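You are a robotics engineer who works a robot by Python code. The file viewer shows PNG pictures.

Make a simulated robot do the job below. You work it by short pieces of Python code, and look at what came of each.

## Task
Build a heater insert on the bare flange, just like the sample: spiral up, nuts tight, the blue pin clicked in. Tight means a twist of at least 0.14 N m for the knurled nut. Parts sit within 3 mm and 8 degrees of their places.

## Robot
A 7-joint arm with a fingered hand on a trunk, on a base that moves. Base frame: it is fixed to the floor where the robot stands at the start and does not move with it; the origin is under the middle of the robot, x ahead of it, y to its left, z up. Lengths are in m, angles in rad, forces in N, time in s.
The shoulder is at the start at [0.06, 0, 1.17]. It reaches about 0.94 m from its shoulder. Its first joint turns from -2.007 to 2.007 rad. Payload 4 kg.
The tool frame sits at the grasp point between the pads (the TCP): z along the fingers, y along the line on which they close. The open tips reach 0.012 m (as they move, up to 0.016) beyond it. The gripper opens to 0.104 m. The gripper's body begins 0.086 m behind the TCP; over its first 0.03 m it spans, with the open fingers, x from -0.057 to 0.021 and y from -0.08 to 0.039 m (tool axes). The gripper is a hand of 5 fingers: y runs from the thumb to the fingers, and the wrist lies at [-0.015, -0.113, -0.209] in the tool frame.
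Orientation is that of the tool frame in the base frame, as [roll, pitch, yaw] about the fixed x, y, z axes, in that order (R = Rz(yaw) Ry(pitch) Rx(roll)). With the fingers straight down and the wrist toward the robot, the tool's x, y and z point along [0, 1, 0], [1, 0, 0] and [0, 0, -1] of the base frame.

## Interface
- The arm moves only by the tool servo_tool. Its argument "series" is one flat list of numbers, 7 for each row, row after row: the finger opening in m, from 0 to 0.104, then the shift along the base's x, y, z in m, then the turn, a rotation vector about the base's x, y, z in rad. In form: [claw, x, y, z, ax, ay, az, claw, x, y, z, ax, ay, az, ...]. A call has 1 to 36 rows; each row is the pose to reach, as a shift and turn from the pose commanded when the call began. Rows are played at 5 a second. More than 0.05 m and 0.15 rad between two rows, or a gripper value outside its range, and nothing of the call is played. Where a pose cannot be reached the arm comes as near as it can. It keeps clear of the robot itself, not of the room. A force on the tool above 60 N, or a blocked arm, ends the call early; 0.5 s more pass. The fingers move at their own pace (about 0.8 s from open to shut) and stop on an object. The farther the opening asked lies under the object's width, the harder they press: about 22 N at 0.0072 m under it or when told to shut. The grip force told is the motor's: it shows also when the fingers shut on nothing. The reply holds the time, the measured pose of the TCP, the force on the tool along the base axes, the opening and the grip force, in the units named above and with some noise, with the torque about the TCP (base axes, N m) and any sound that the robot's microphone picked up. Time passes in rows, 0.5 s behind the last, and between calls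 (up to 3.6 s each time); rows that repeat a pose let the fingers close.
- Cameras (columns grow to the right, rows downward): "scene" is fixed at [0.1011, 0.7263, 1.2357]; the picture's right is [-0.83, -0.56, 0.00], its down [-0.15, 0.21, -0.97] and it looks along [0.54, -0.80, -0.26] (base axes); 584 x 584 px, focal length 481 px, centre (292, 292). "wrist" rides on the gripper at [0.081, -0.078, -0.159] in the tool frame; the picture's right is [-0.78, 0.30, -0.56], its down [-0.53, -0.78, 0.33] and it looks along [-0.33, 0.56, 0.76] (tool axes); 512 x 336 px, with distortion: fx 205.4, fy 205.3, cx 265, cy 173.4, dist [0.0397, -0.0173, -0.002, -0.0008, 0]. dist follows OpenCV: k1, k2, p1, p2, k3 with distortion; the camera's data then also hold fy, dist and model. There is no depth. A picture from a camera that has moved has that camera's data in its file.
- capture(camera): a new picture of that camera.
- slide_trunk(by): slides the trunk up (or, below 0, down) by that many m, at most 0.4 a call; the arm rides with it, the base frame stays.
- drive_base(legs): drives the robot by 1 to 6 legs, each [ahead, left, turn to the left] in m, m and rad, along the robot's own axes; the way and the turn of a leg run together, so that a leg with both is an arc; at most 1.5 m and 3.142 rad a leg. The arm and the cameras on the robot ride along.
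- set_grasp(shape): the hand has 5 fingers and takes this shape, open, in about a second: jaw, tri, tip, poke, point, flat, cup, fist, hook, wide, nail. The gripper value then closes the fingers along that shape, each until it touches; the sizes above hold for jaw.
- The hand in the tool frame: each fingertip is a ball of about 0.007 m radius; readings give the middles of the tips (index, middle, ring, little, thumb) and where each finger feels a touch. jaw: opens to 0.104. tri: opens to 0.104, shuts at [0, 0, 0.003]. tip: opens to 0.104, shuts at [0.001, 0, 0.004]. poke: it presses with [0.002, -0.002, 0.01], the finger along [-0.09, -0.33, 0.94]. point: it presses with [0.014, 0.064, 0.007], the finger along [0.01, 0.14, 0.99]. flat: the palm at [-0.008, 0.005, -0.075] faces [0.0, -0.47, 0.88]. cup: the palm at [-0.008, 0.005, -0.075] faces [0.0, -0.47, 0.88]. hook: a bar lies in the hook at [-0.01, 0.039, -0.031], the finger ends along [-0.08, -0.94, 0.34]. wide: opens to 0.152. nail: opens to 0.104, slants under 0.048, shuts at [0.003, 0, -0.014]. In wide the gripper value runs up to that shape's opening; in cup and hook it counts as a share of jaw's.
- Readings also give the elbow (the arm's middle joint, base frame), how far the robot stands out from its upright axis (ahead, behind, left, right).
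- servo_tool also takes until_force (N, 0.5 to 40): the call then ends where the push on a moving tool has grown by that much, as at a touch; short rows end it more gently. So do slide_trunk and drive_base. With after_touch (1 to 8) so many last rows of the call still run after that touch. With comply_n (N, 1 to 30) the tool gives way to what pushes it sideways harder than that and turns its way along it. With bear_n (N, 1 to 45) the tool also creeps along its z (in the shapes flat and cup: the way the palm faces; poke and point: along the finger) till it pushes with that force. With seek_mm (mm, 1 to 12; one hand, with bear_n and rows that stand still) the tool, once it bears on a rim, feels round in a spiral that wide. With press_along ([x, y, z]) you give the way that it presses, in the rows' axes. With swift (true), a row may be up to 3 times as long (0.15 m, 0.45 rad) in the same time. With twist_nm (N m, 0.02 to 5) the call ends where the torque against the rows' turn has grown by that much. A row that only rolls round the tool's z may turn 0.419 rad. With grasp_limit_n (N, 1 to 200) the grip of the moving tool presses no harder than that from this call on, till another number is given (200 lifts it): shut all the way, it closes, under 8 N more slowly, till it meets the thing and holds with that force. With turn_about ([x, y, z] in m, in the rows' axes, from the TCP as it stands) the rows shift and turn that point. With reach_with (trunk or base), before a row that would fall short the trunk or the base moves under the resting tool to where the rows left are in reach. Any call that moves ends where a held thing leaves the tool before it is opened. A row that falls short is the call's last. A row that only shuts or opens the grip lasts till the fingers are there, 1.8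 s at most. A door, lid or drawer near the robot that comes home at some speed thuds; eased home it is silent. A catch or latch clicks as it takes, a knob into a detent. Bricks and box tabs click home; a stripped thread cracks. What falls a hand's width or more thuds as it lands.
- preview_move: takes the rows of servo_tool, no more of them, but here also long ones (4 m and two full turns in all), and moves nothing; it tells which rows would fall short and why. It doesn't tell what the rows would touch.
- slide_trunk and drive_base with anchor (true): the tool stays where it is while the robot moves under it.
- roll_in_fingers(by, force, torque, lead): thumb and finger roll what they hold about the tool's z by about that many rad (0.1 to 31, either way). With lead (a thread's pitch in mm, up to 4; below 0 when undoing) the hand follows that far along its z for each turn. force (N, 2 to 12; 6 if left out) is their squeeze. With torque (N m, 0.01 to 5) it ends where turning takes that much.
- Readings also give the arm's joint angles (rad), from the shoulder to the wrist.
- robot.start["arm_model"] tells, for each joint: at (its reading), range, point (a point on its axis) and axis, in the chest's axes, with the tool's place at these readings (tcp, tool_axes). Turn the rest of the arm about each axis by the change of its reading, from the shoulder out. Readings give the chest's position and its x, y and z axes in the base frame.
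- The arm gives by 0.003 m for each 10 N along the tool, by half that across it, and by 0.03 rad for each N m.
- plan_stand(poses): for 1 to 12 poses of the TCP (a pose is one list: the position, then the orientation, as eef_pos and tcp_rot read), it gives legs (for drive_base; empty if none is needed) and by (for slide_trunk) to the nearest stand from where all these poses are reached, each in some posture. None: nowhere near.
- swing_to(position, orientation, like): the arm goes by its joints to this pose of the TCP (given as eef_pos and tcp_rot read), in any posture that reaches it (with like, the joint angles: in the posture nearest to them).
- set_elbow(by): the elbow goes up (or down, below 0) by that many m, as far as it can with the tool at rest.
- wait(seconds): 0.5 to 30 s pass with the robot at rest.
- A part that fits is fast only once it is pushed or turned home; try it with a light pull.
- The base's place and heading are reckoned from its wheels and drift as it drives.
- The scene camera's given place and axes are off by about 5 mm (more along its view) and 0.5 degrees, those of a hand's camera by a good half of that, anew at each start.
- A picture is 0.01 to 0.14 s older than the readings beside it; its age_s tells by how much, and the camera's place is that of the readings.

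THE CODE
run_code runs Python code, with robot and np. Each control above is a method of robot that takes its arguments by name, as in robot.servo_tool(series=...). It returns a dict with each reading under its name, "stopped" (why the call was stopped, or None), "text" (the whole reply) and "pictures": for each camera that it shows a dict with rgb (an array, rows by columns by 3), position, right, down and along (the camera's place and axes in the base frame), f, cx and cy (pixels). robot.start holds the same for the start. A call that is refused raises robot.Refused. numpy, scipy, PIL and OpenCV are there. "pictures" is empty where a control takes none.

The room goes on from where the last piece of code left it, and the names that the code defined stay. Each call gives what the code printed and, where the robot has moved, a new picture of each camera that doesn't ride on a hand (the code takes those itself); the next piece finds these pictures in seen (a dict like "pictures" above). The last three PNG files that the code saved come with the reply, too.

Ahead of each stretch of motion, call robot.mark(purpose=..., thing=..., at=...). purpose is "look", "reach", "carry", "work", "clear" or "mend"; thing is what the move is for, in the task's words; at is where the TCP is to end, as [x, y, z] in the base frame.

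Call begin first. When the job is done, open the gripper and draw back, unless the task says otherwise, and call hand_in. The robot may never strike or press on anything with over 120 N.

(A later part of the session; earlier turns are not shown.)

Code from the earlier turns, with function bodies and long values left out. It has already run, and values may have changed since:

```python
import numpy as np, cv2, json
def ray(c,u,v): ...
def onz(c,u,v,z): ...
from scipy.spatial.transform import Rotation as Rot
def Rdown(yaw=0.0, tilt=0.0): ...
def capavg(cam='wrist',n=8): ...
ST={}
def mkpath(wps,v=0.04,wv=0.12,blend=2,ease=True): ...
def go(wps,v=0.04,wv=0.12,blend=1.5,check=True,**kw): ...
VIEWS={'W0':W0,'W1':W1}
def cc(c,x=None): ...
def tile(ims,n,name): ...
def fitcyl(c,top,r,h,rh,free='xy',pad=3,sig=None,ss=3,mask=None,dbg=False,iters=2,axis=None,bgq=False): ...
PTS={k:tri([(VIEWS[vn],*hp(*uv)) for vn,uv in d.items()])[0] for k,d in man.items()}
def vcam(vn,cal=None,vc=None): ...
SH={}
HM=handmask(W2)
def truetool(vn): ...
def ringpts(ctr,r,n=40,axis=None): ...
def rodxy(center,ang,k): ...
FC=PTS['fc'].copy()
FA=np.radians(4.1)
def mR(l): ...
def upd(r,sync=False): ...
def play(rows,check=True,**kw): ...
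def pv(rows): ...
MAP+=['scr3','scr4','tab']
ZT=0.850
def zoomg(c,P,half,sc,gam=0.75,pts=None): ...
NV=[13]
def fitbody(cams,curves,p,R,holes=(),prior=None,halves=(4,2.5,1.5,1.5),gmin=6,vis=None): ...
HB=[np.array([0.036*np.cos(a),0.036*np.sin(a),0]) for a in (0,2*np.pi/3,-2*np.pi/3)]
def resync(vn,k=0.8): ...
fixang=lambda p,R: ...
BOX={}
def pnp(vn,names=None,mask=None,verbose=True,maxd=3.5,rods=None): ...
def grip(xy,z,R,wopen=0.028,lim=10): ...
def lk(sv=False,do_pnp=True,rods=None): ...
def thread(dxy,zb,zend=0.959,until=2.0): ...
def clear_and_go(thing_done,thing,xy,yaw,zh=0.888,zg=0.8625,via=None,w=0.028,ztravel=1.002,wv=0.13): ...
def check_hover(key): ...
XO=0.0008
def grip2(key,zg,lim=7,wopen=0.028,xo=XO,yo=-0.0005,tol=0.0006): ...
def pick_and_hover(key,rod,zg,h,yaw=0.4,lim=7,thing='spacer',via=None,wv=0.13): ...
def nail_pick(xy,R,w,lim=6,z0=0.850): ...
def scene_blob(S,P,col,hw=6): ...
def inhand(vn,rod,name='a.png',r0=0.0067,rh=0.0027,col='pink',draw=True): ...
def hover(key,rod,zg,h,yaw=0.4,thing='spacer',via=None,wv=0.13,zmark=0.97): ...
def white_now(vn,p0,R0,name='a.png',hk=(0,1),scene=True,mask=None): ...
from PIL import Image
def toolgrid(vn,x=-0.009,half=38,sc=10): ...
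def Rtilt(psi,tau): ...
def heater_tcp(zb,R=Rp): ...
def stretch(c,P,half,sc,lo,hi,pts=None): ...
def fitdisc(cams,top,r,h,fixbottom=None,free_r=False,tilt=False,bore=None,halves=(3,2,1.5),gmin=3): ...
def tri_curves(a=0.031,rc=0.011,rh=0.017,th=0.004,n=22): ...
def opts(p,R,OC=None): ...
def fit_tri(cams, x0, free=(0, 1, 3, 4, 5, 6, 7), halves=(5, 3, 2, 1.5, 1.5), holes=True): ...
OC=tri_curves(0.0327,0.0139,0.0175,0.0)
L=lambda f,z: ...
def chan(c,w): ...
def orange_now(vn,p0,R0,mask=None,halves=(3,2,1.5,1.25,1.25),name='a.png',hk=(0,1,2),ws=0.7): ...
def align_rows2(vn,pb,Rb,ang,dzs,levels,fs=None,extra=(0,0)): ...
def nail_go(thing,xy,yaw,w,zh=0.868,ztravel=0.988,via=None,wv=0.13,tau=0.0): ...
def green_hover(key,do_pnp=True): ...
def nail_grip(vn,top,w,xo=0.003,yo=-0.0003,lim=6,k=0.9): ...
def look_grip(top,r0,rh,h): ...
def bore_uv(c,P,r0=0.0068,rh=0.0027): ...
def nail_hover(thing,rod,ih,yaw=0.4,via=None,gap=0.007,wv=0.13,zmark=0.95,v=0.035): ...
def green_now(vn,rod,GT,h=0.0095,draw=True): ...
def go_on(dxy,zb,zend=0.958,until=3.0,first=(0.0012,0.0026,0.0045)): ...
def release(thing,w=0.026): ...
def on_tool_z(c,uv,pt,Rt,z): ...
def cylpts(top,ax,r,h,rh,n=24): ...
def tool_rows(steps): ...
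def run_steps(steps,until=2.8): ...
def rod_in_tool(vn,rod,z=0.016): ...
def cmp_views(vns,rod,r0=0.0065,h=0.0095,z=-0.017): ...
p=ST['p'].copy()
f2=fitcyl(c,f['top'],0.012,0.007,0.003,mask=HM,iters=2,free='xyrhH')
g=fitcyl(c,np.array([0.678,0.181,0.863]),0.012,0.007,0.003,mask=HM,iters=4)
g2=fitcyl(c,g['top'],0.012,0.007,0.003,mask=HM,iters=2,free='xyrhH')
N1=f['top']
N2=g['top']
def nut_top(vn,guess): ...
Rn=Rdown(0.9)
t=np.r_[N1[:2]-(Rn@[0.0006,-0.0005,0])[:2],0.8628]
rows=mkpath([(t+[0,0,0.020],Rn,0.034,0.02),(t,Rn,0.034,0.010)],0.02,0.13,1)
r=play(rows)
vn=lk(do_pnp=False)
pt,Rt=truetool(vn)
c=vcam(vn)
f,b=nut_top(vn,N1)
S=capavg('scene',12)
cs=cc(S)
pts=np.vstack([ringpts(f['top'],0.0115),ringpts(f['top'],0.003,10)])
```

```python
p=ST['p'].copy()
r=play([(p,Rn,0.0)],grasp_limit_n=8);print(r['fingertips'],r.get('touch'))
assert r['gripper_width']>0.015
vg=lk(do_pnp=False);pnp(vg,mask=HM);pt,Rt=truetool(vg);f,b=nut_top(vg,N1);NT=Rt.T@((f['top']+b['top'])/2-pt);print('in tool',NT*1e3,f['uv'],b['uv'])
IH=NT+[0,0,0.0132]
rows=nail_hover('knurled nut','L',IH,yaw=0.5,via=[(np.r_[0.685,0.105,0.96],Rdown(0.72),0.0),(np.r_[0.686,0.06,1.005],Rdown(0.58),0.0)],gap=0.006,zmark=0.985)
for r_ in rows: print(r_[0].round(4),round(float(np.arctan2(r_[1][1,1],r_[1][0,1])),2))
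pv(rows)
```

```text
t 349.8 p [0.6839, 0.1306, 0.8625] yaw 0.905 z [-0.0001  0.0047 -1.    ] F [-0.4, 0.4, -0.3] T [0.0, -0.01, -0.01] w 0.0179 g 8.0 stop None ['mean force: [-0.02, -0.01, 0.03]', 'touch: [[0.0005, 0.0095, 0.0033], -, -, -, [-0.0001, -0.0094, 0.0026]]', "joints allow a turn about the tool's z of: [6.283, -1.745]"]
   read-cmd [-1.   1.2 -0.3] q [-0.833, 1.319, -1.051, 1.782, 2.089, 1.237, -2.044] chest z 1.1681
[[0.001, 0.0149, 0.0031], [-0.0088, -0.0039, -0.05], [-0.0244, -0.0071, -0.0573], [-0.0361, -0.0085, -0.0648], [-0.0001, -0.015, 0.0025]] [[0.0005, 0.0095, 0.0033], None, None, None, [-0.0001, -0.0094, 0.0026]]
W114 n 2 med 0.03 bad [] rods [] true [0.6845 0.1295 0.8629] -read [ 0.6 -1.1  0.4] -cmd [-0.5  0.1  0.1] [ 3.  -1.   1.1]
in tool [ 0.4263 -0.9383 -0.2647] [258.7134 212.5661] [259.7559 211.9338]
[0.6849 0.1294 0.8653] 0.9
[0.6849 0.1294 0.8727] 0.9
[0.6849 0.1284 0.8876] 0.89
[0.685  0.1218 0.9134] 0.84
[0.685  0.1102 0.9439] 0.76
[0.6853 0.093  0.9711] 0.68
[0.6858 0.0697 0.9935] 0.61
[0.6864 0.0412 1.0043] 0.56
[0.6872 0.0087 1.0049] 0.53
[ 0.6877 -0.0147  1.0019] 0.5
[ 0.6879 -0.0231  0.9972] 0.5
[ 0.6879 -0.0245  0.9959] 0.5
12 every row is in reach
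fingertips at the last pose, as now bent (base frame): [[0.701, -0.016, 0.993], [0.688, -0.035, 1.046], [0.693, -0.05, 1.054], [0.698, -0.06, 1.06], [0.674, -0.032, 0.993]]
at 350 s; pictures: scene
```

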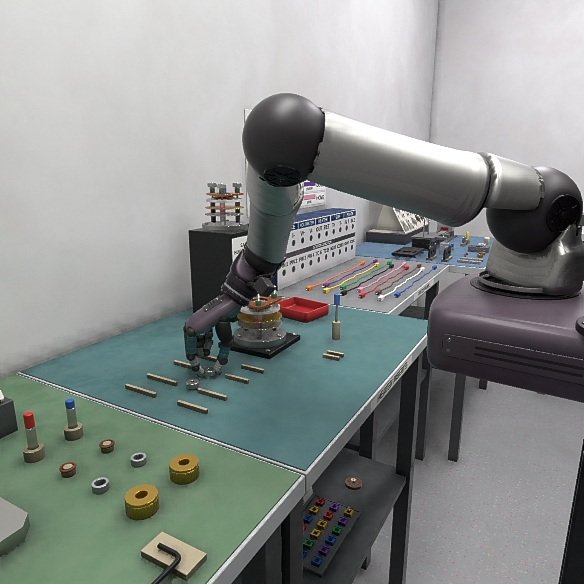

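```python
rows=nail_hover('knurled nut','L',IH,yaw=0.9,via=[(np.r_[0.685,0.105,0.96],Rn,0.0),(np.r_[0.686,0.06,1.005],Rn,0.0)],gap=0.005,zmark=0.985)
r=play(rows);print(r['fingertips'],r.get('touch'))
def nut_now(vn,rod,NT,h=0.0132,r0=0.011):
    c=vcam(vn);pt,Rt=truetool(vn);cs=cc(VIEWS[vn]['S']);xy=rodxy(FC,FA,rod)
    f,b=nut_top(vn,pt+Rt@NT);tf=on_tool_z(c,f['uv'],pt,Rt,NT[2]);tb=on_tool_z(c,b['uv'],pt,Rt,NT[2]);top=pt+Rt@(tf+tb)/2
    print(vn,'in hand',(tf*1e3).round(2),(tb*1e3).round(2),f['uv'].round(2),b['uv'].round(2),'to rod',((xy-top[:2])*1e3).round(2),'underside %.4f'%(top[2]-h));rod_in_tool(vn,rod,-0.005)
    pts=np.vstack([ringpts(top,r0),ringpts(top,0.003,10),ringpts(top-[0,0,0.008],r0),ringpts(top-[0,0,h],0.007,16),np.c_[np.tile(xy,(11,1)),np.linspace(.9555,.9755,11)]])
    tile([stretch(c,top-[0,0,0.008],26,14,20,230,pts=pts),stretch(cs,top-[0,0,0.012],15,24,20,230,pts=pts),stretch(c,top-[0,0,0.008],26,14,20,230),stretch(cs,top-[0,0,0.012],15,24,20,230)],2,'a.png')
    return xy-top[:2],top[2]-h
vn=lk(do_pnp=False);pnp(vn,mask=HM);VIEWS[vn]['S']=capavg('scene',24)
dxy,zb=nut_now(vn,'L',NT)
```

```text
t 352.7 p [0.6871, -0.0243, 0.9962] yaw 0.905 z [-0.0001  0.0047 -1.    ] F [-0.3, -0.2, -0.6] T [-0.01, 0.0, -0.01] w 0.0161 g 7.9 stop None ['touch: [[0.0001, 0.0103, 0.0034], -, -, -, [-0.0005, -0.01, 0.0023]]', "joints allow a turn about the tool's z of: [4.363, -2.618]"]
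   read-cmd [-0.7 -0.2  1.3] q [-0.548, 1.121, -1.281, 1.745, 1.747, 1.529, -2.079] chest z 1.1689
[[0.001, 0.0143, 0.0041], [-0.0076, -0.0019, -0.0589], [-0.0256, -0.004, -0.0649], [-0.0365, -0.0056, -0.0708], [-0.0001, -0.015, 0.0025]] [[0.0001, 0.0103, 0.0034], None, None, None, [-0.0005, -0.01, 0.0023]]
W115 n 9 med 0.09 bad ['scr3'] rods [] true [ 0.6879 -0.0235  0.996 ] -read [ 0.8  0.8 -0.2] -cmd [0.1 0.6 1.1] [ 3.2 -1.1  4.8]
W115 in hand [ 0.22 -0.26 -0.26] [ 0.06  0.01 -0.26] [259.65 211.69] [259.88 211.51] to rod [-0.79 -1.09] underside 0.9831
rod in tool [ 0.08 -1.48  5.  ]
at 353 s; pictures: scene, a.png
```

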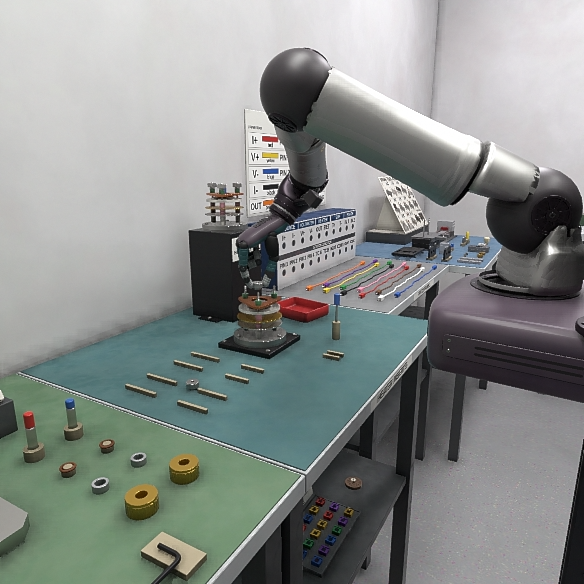

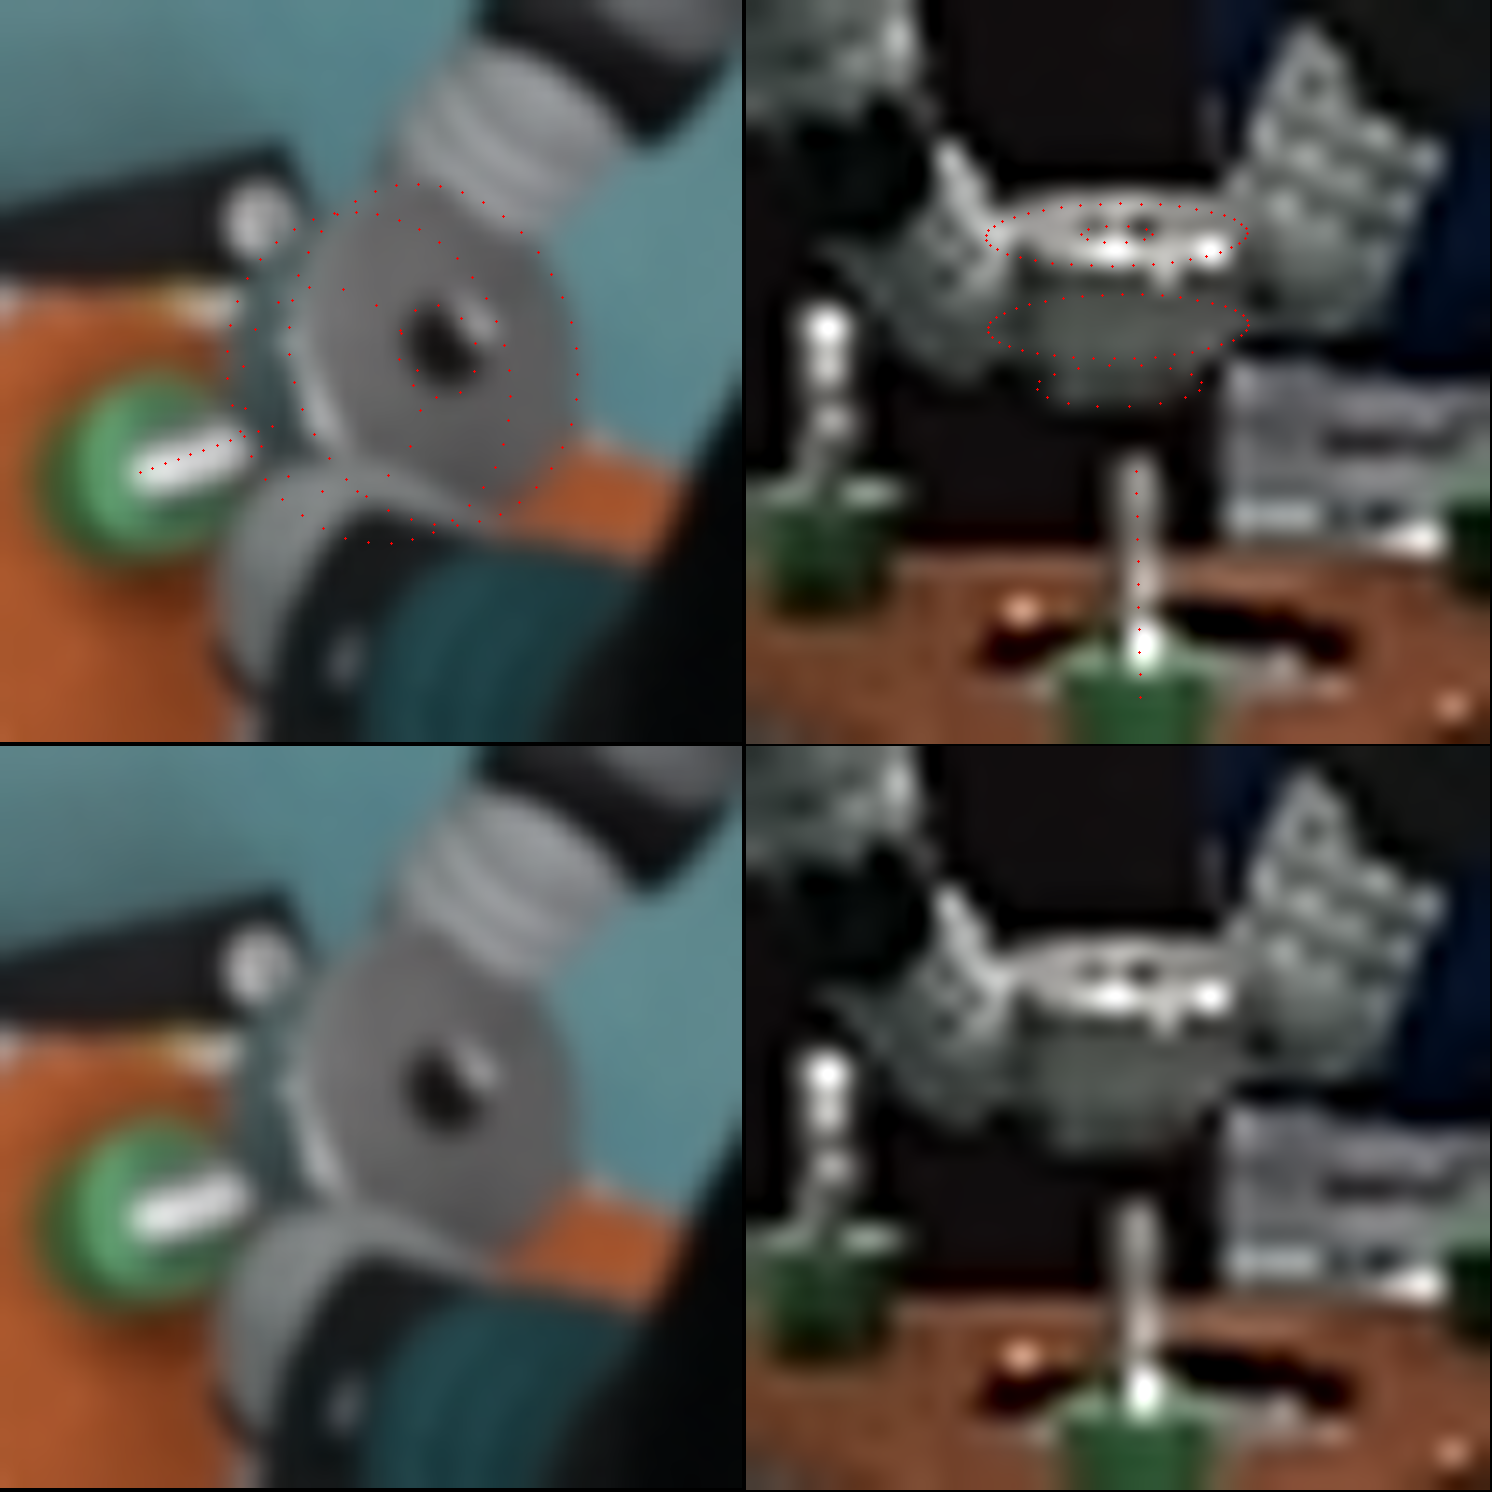

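```python
resync(vn)
r=play(tool_rows([(-0.35,-1.0,-2.5),(-0.35,-1.0,-5),(-0.35,-1.0,-5.5)]))
vn=lk(do_pnp=False);pnp(vn,mask=HM);VIEWS[vn]['S']=capavg('scene',24)
dxy,zb=nut_now(vn,'L',NT)
```

```text
t 353.4 p [0.6874, -0.0248, 0.9911] yaw 0.905 z [-0.0001  0.0047 -1.    ] F [0.3, -1.3, -0.9] T [0.03, 0.01, 0.01] w 0.0161 g 8.1 stop None ['touch: [[0.0004, 0.0102, 0.004], -, -, -, [0.0004, -0.0102, 0.0028]]', "joints allow a turn about the tool's z of: [4.363, -1.396]"]
   read-cmd [-0.1 -0.2  0.8] q [-0.543, 1.126, -1.272, 1.749, 1.752, 1.524, -2.089] chest z 1.1689
W116 n 9 med 0.13 bad [] rods [] true [ 0.687 -0.025  0.991] -read [-0.4 -0.2 -0.1] -cmd [-0.5 -0.4  0.7] [ 3.3 -1.   3.4]
W116 in hand [ 0.38 -0.23 -0.26] [ 0.09 -0.   -0.26] [259.53 211.58] [259.85 211.5 ] to rod [0.18 0.4 ] underside 0.9781
rod in tool [0.34 0.29 5.  ]
at 353 s; pictures: scene, a.png
```

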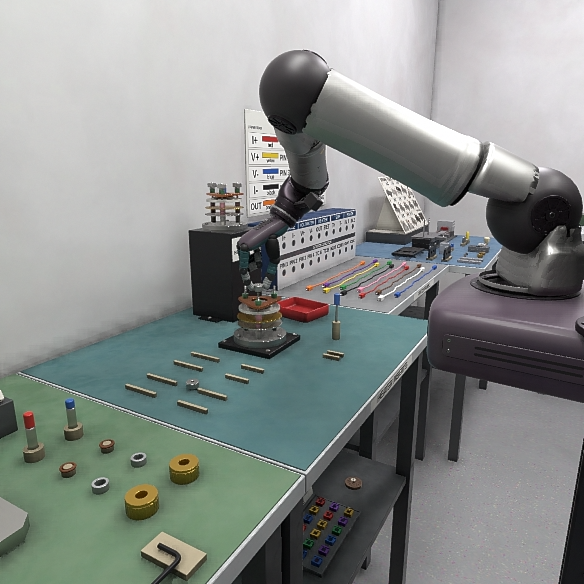

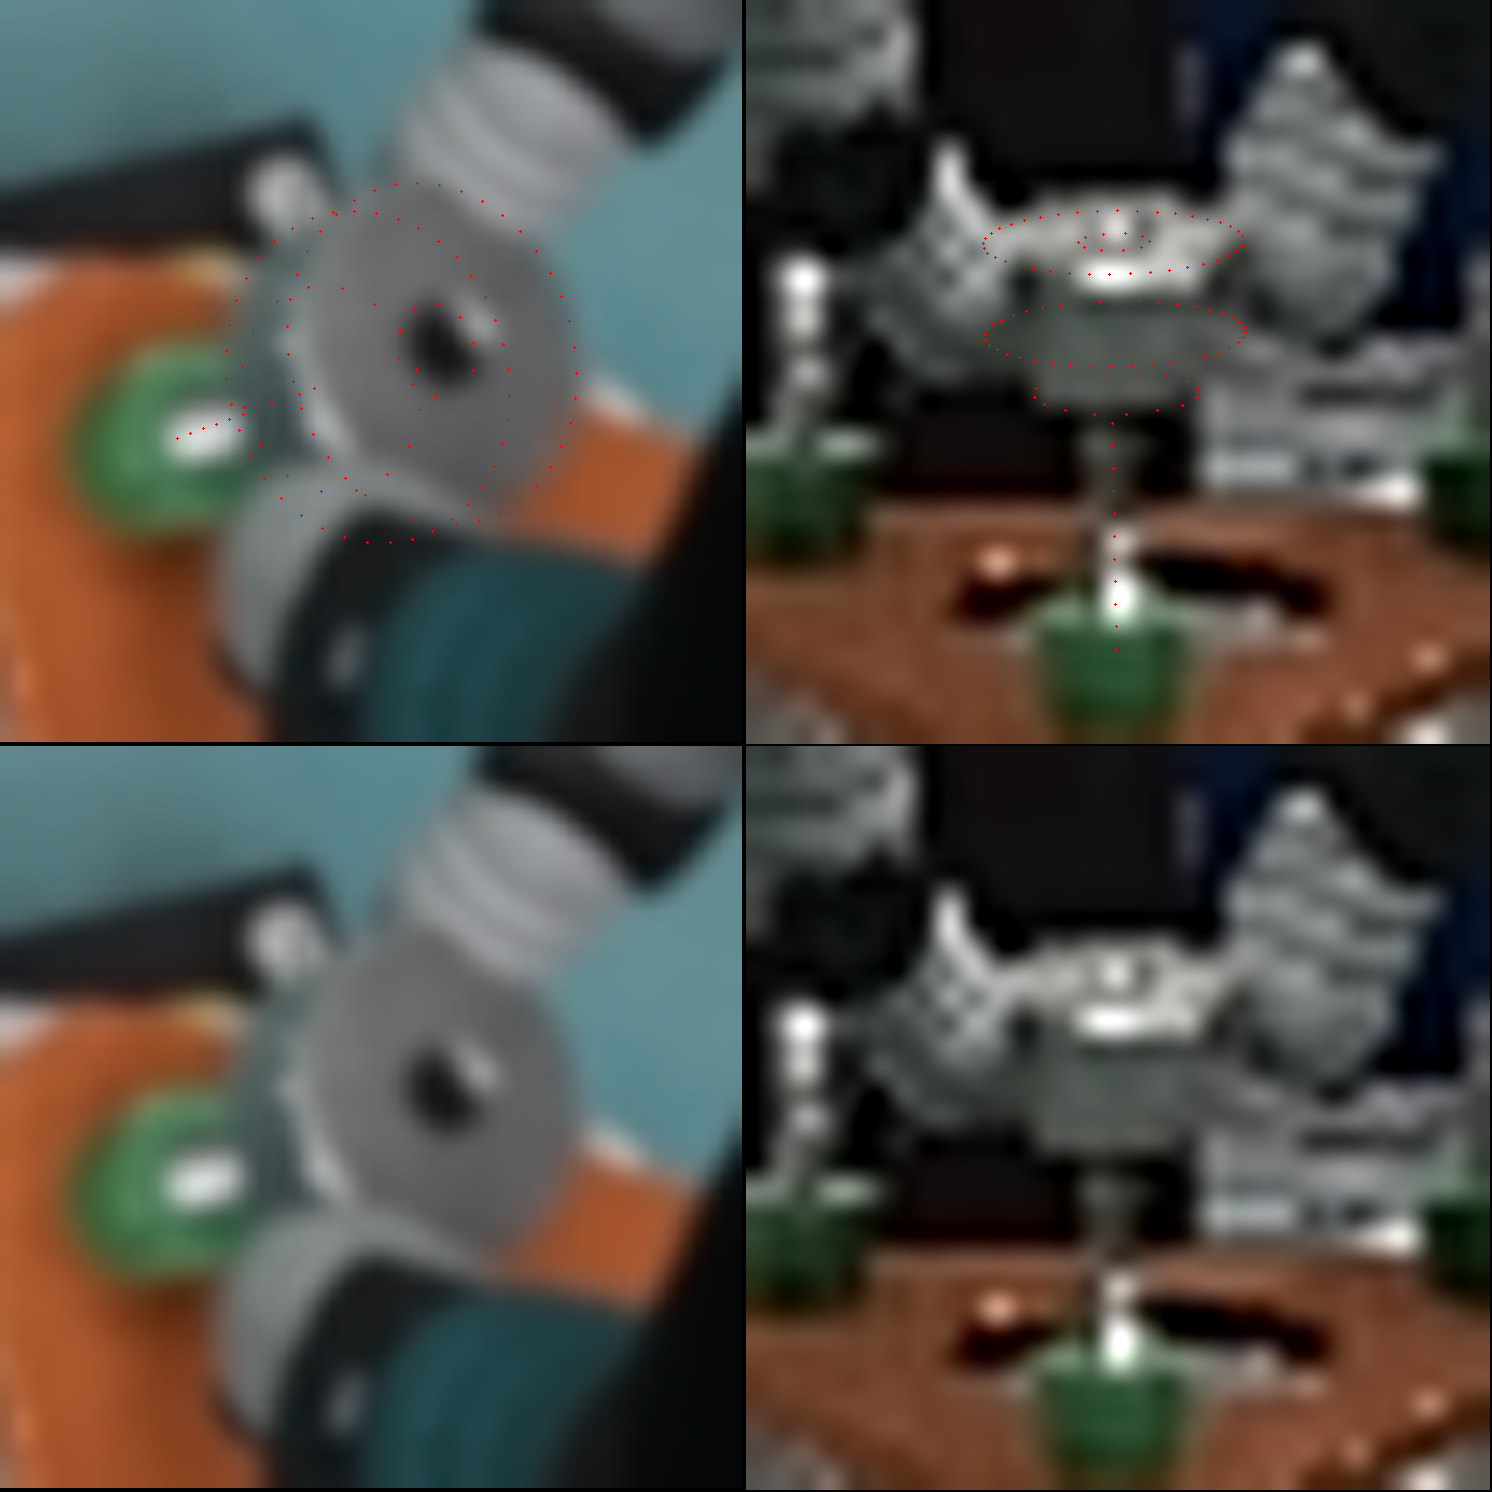

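```python
ok=run_steps([(-0.1,0.5,-0.8),(-0.1,0.5,-1.8),(-0.1,0.5,-2.8),(-0.1,0.5,-3.8),(-0.1,0.5,-5),(-0.1,0.5,-6.2),(-0.1,0.5,-7.5),(-0.1,0.5,-9)],until=2.8)
vn='W%d'%NV[0];pnp(vn,mask=HM);VIEWS[vn]['S']=capavg('scene',24)
dxy,zb=nut_now(vn,'L',NT)
```

```text
t 355.4 p [0.6879, -0.0244, 0.9811] yaw 0.905 z [-0.0001  0.0047 -1.    ] F [-0.9, 0.0, -0.6] T [0.05, 0.0, -0.01] w 0.0161 g 8.1 stop None ['touch: [[0.0005, 0.0095, 0.0029], -, -, -, [-0.0002, -0.0104, 0.0035]]', "joints allow a turn about the tool's z of: [4.363, -1.396]"]
   read-cmd [-0.  -0.1 -0.2] q [-0.534, 1.14, -1.253, 1.747, 1.766, 1.511, -2.1] chest z 1.1689
[[0.001, 0.0143, 0.0041], [-0.0076, -0.0019, -0.0589], [-0.0256, -0.004, -0.0649], [-0.0365, -0.0056, -0.0708], [-0.0001, -0.015, 0.0025]]
W117 n 9 med 0.08 bad ['scr3'] rods [] true [ 0.6879 -0.0249  0.9818] -read [ 0.  -0.5  0.7] -cmd [ 0.  -0.6  0.5] [ 3.4 -0.9  3.1]
W117 in hand [ 0.56 -0.43 -0.26] [ 0.04 -0.03 -0.26] [259.29 211.68] [259.89 211.56] to rod [-0.64  0.28] underside 0.9689
rod in tool [ 0.97 -0.42  5.  ]
at 355 s; pictures: scene, a.png
```

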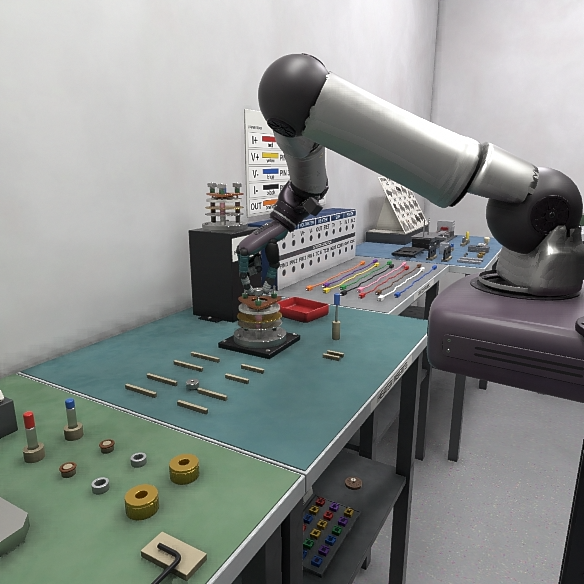

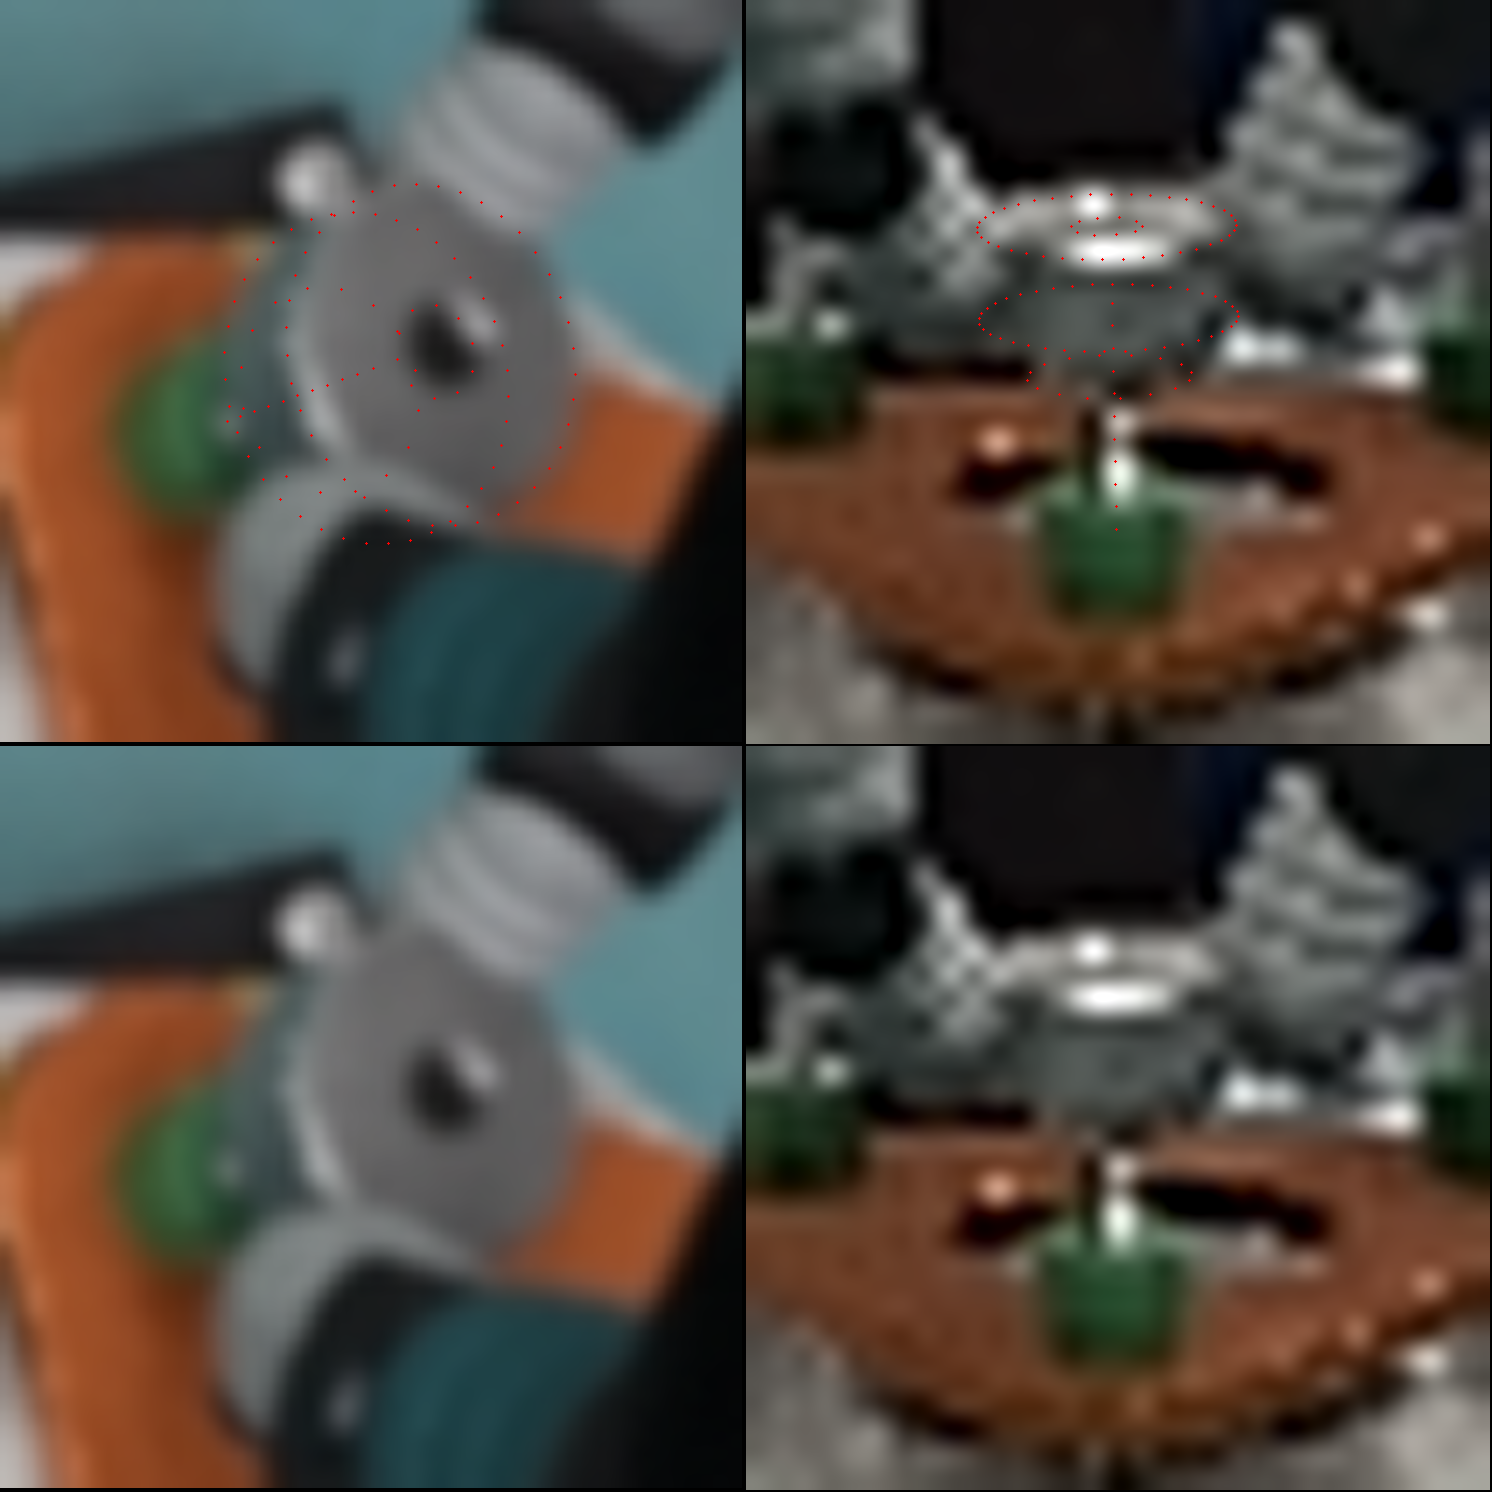

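```python
ok=run_steps([(0.2,0,-1.3*k) for k in range(1,10)],until=2.8)
vn='W%d'%NV[0];pnp(vn,mask=HM);VIEWS[vn]['S']=capavg('scene',24)
dxy,zb=nut_now(vn,'L',NT);print(ST['r']['text'])
```

```text
t 357.6 p [0.6874, -0.0246, 0.974] yaw 0.905 z [-0.0001  0.0047 -1.    ] F [-0.9, -0.6, 0.2] T [-0.02, -0.02, -0.03] w 0.0164 g 7.8 stop stopped in row 8: the force on the tool changed by as much as was asked; the commanded pose now lies on the row's line, as far along as the tool got ['touch: [[0.0, 0.0105, 0.0037], -, -, -, [0.0, -0.0098, 0.0033]]', "joints allow a turn about the tool's z of: [4.538, -1.396]", "stopped in row 8: the force on the tool changed by as much as was asked; the commanded pose now lies on the row's line, as far along as the tool got"]
   read-cmd [0. 0. 0.] q [-0.536, 1.155, -1.25, 1.749, 1.784, 1.513, -2.107] chest z 1.1685
STOPPED after 7.3 mm
[[0.0, 0.014, 0.0038], [-0.0076, -0.0019, -0.0589], [-0.0256, -0.004, -0.0649], [-0.0365, -0.0056, -0.0708], [-0.0001, -0.015, 0.0025]]
W118 n 8 med 0.07 bad ['scr3'] rods [] true [ 0.6875 -0.0244  0.9745] -read [0.1 0.2 0.5] -cmd [-0.2 -0.2  0.5] [ 3.6 -1.1  3.3]
W118 in hand [ 3.22 -2.04 -0.26] [ 1.72 -2.37 -0.26] [256.39 211.87] [257.6  212.99] to rod [2.66 0.02] underside 0.9615
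rod in tool [ 0.38 -0.56  5.  ]
time_s: 357.6
eef_pos: [0.6874, -0.0246, 0.974]
tcp_rot: [3.138, -0.003, 2.476]
wrist_force: [-0.9, -0.6, 0.2]
wrist_torque: [-0.02, -0.02, -0.03]
gripper_width: 0.0164
grasp_force: 7.8
shape: tip
fingertips: [[0.0, 0.014, 0.0038], [-0.0076, -0.0019, -0.0589], [-0.0256, -0.004, -0.0649], [-0.0365, -0.0056, -0.0708], [-0.0001, -0.015, 0.0025]]
touch: [[0.0, 0.0105, 0.0037], -, -, -, [0.0, -0.0098, 0.0033]]
joint angles: [-0.536, 1.155, -1.25, 1.749, 1.784, 1.513, -2.107]
elbow: [0.4709, 0.1629, 1.3097]
joints allow a turn about the tool's z of: [4.538, -1.396]
trunk travel left (down, up): [-0.748, 0.242]
robot x, y, heading: [0.1359, -0.0012, 0.004]
stands out: [0.615, 0.276, 0.276, 0.276]
chest position: [0.1389, -0.0004, 1.1685]
chest axes: [[1.0, 0.0003, -0.0016], [-0.0003, 1.0, -0.0008], [0.0016, 0.0008, 1.0]]
stopped in row 8: the force on the tool changed by as much as was asked; the commanded pose now lies on the row's line, as far along as the tool got
at 358 s; pictures: scene, a.png
```

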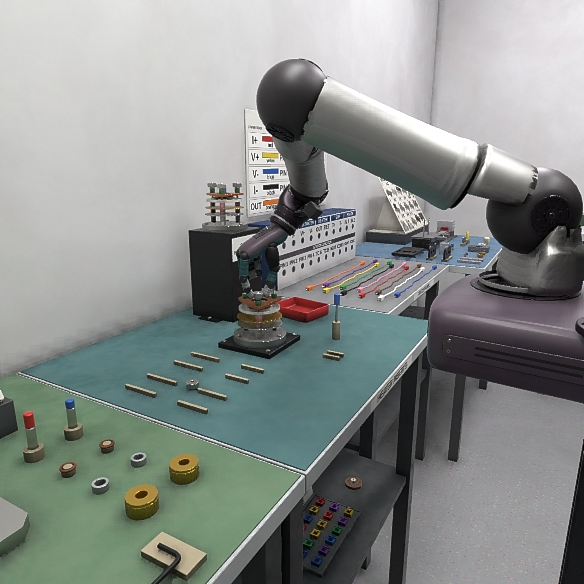

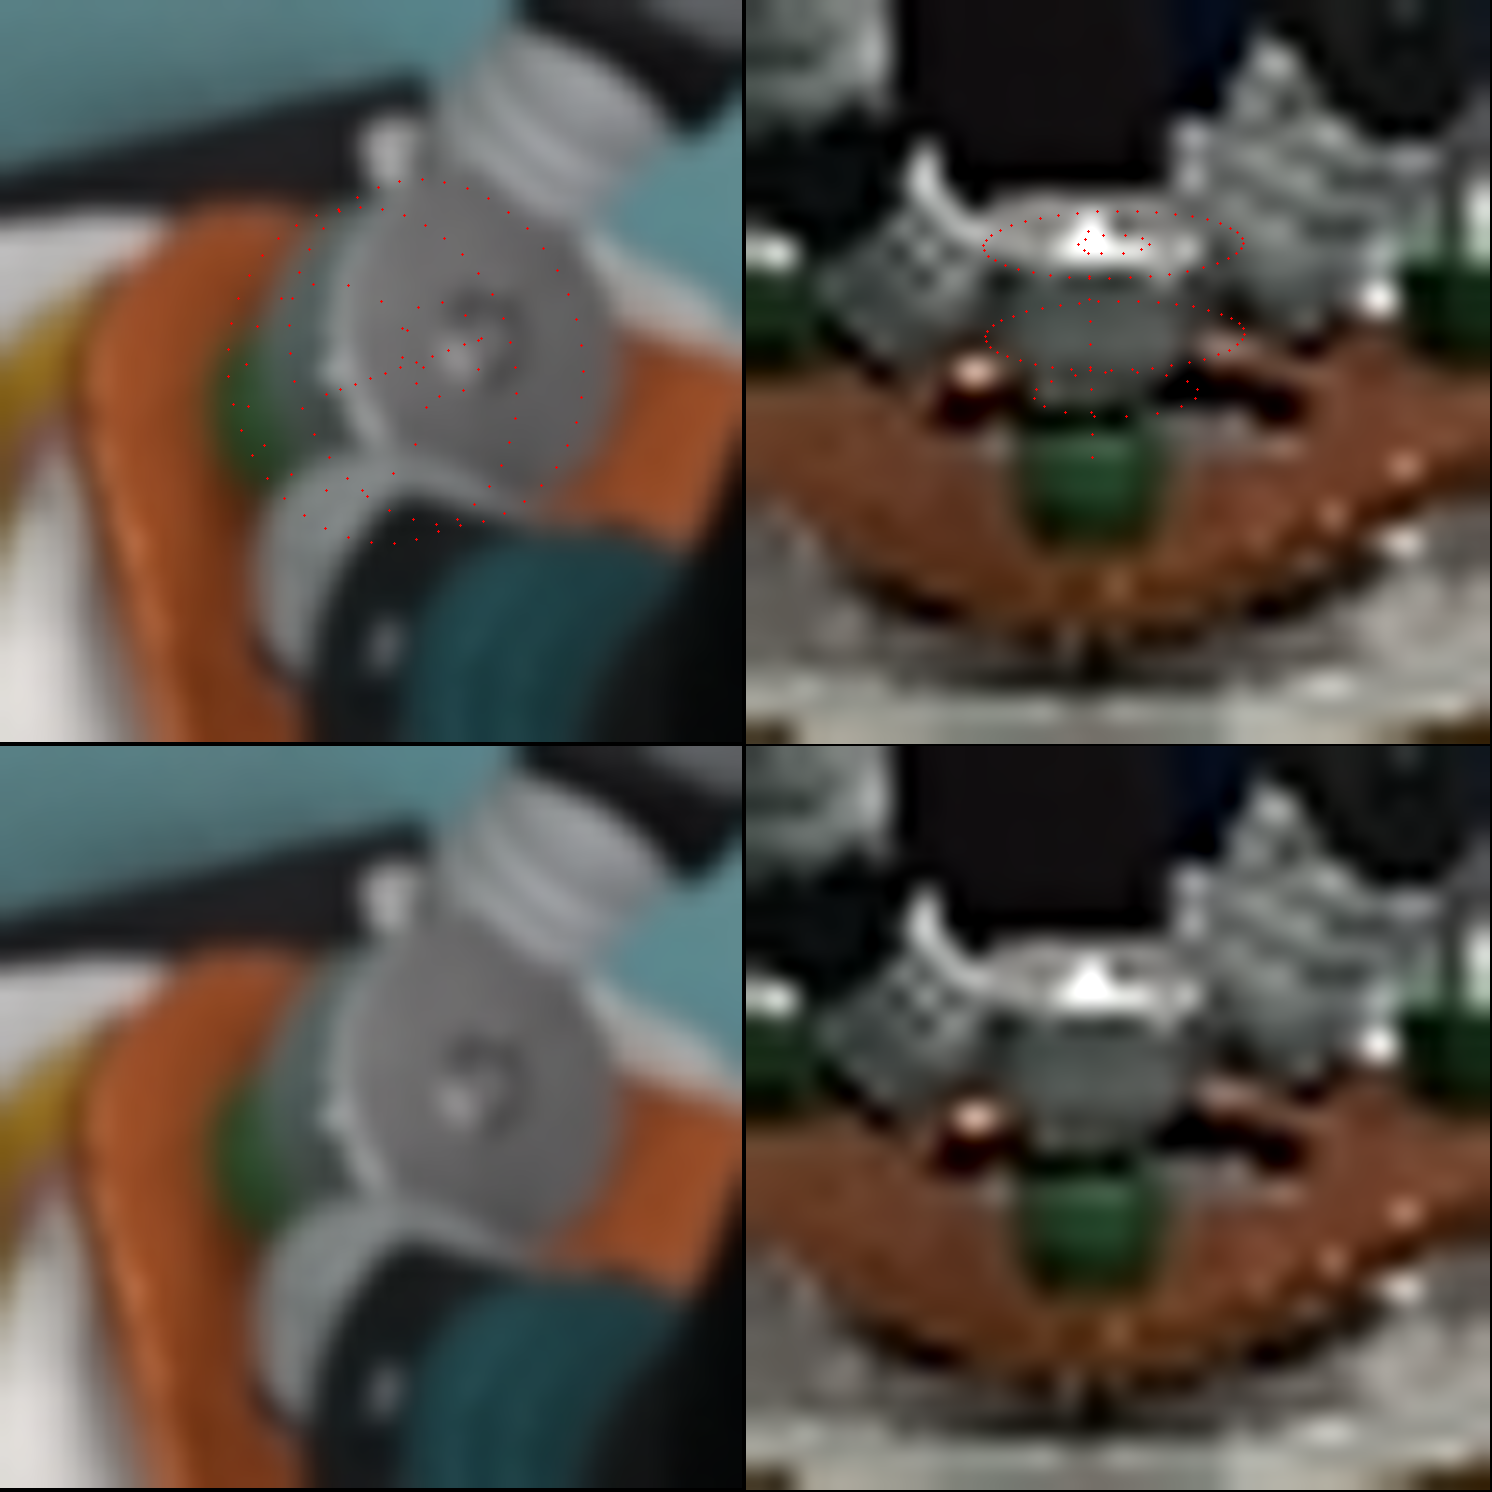

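```python
robot.mark(purpose='work',thing='knurled nut',at=[float(ST['p'][0]),float(ST['p'][1]),0.971])
V0=vn
r=robot.roll_in_fingers(by=6.28,force=6,torque=0.06,lead=0.8);upd(r);print(r['text'])
ST['p'][2]=ST['mp'][2];ST['w']=r['gripper_width']
vn=lk(do_pnp=False);pnp(vn,mask=HM);VIEWS[vn]['S']=capavg('scene',24)
def nut_views(vns,rod,ztop=0.975):
    xy=rodxy(FC,FA,rod);P=np.r_[xy,ztop];pts=np.vstack([ringpts(P,0.011),ringpts(np.r_[xy,0.958],0.0068,16)])
    tile([stretch(vcam(v_),P-[0,0,0.005],24,15,20,230,pts=pts) for v_ in vns]+[stretch(cc(VIEWS[v_]['S']),P-[0,0,0.01],15,24,20,230,pts=pts[::2]) for v_ in vns],len(vns),'a.png')
nut_views([V0,vn],'L')
```

```text
time_s: 376.1
eef_pos: [0.6881, -0.0234, 0.9719]
tcp_rot: [3.138, -0.003, 2.476]
wrist_force: [-0.7, 0.2, -0.2]
wrist_torque: [0.0, -0.01, -0.02]
gripper_width: 0.0236
grasp_force: 0.1
shape: tip
fingertips: [[0.0061, 0.0172, 0.0039], [-0.0075, -0.0027, -0.052], [-0.0254, -0.0052, -0.0595], [-0.0372, -0.007, -0.0654], [-0.0058, -0.0192, 0.0025]]
joint angles: [-0.534, 1.157, -1.246, 1.749, 1.785, 1.511, -2.108]
elbow: [0.4733, 0.1612, 1.3076]
trunk travel left (down, up): [-0.748, 0.242]
robot x, y, heading: [0.1359, -0.0012, 0.004]
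stands out: [0.615, 0.276, 0.276, 0.276]
chest position: [0.1391, -0.0003, 1.1686]
chest axes: [[1.0, 0.0003, -0.0018], [-0.0003, 1.0, -0.0009], [0.0018, 0.0009, 1.0]]
fingers rolled: 6.266
strokes: 9
W119 n 7 med 0.03 bad [] rods [] true [ 0.6878 -0.0242  0.9729] -read [-0.3 -0.8  1. ] -cmd [ 0. -0.  1.] [ 2.9 -0.9  3. ]
at 376 s; pictures: scene, a.png
```

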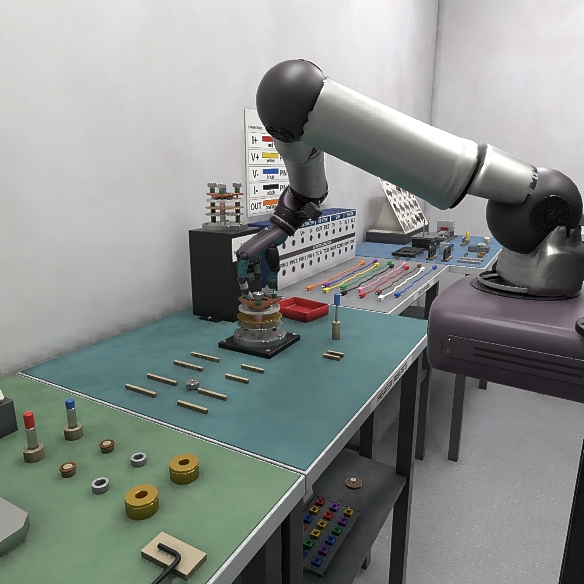

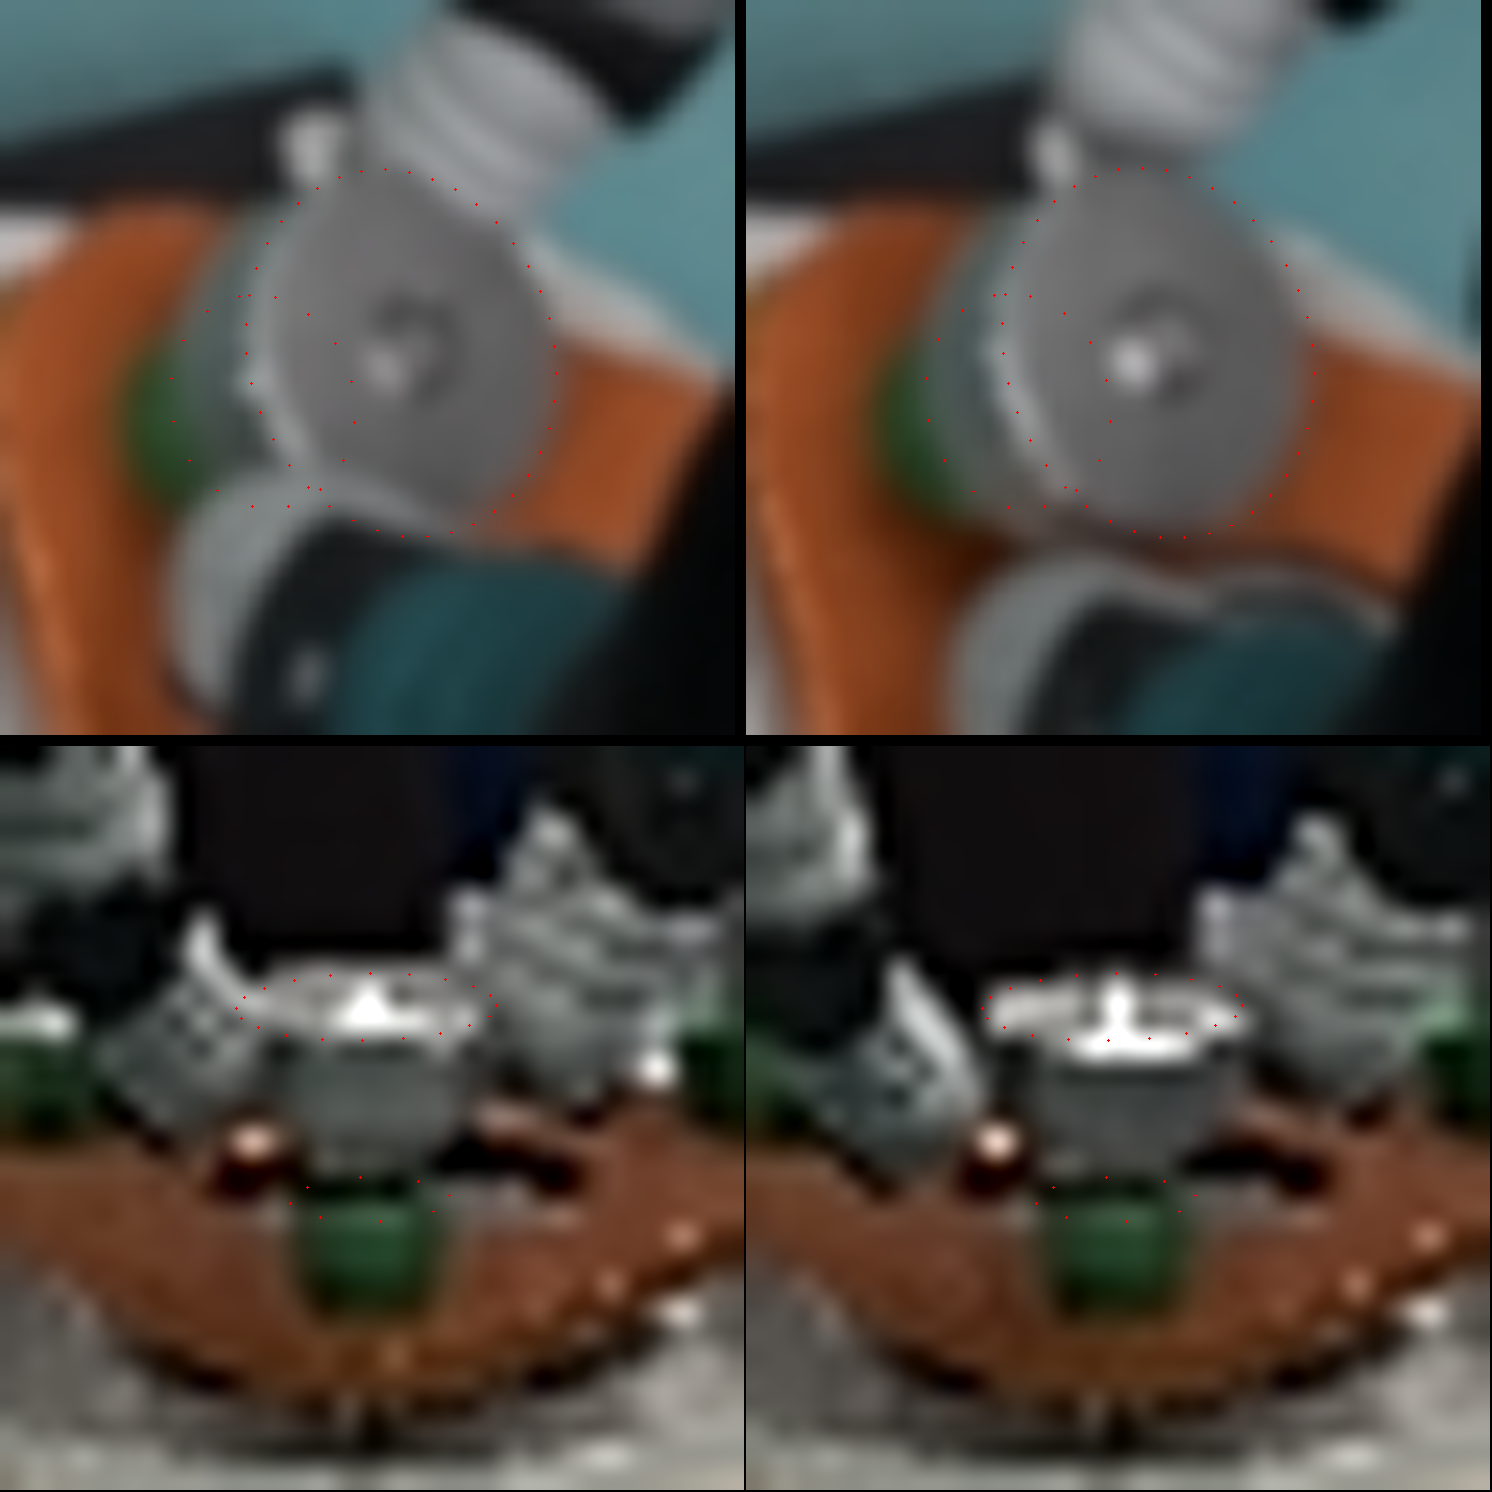

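```python
def nut_z(vn,rod,z0):
    c=vcam(vn);xy=rodxy(FC,FA,rod);P=np.r_[xy,z0];out=[]
    f=fitcyl(c,P,0.0108,0,0.003,pad=2,iters=3,mask=HM);o,d=ray(c,*f['uv']);t=((xy-o[:2])@d[:2])/(d[:2]@d[:2]);q=o+t*d
    print(vn,'nut top z %.4f'%q[2],'miss',((q[:2]-xy)*1e3).round(2));return q[2]
def plate_pose(vn,name='b.png'):
    c=vcam(vn);cs=cc(VIEWS[vn]['S']);co=chan(c,[1,0,-1]);cso=chan(cs,[1,0,-1])
    cur=[dict(OC[0],only=0),dict(OC[0],only=1,far=True)]
    p_,R_,info=fitbody([(co,HM,1),(cso,None,0.7)],cur,np.r_[FC[:2],0.9483],Rot.from_euler('z',FA).as_matrix(),halves=(2,1.5,1.25),gmin=12)
    print(vn,'plate',p_,'normal',R_[:,2],'holes z',[round(float((p_+R_@b)[2]),4) for b in HB],(info['sd']*1e3).round(2))
nut_z(V0,'L',0.975);nut_z(vn,'L',0.974);V1=vn
r=robot.roll_in_fingers(by=6.28,force=6,torque=0.04,lead=1.0);upd(r);print([l for l in r['text'].split('\n') if l.split(':')[0] in('time_s','eef_pos','wrist_torque','fingers rolled','strokes','gripper_width') or ':' not in l or 'stop' in l or 'sound' in l], r['stopped'])
ST['p'][2]=ST['mp'][2];ST['w']=r['gripper_width']
vn=lk(do_pnp=False);pnp(vn,mask=HM);VIEWS[vn]['S']=capavg('scene',24)
nut_z(vn,'L',0.973);nut_views([V1,vn],'L')
d=np.abs(VIEWS[vn]['S']['f32']-VIEWS[V1]['S']['f32']).mean(2)[275:325,230:290]
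Image.fromarray(np.clip(d*4,0,255).astype(np.uint8)).resize((720,600),Image.NEAREST).save('b.png')
```

```text
W118 nut top z 0.9707 miss [-0.11  0.96]
W119 nut top z 0.9702 miss [-0.25  2.01]
['time_s: 396.8', 'eef_pos: [0.6876, -0.0242, 0.9722]', 'wrist_torque: [0.04, 0.03, 0.01]', 'gripper_width: 0.0233', 'fingers rolled: 6.283', 'strokes: 9'] None
W120 n 8 med 0.09 bad ['scr3'] rods [] true [ 0.6878 -0.024   0.9725] -read [0.2 0.2 0.3] -cmd [0.  0.2 0.3] [ 2.3 -1.3  3.3]
W120 nut top z 0.9706 miss [-0.12  1.07]
at 397 s; pictures: scene, a.png, b.png
```

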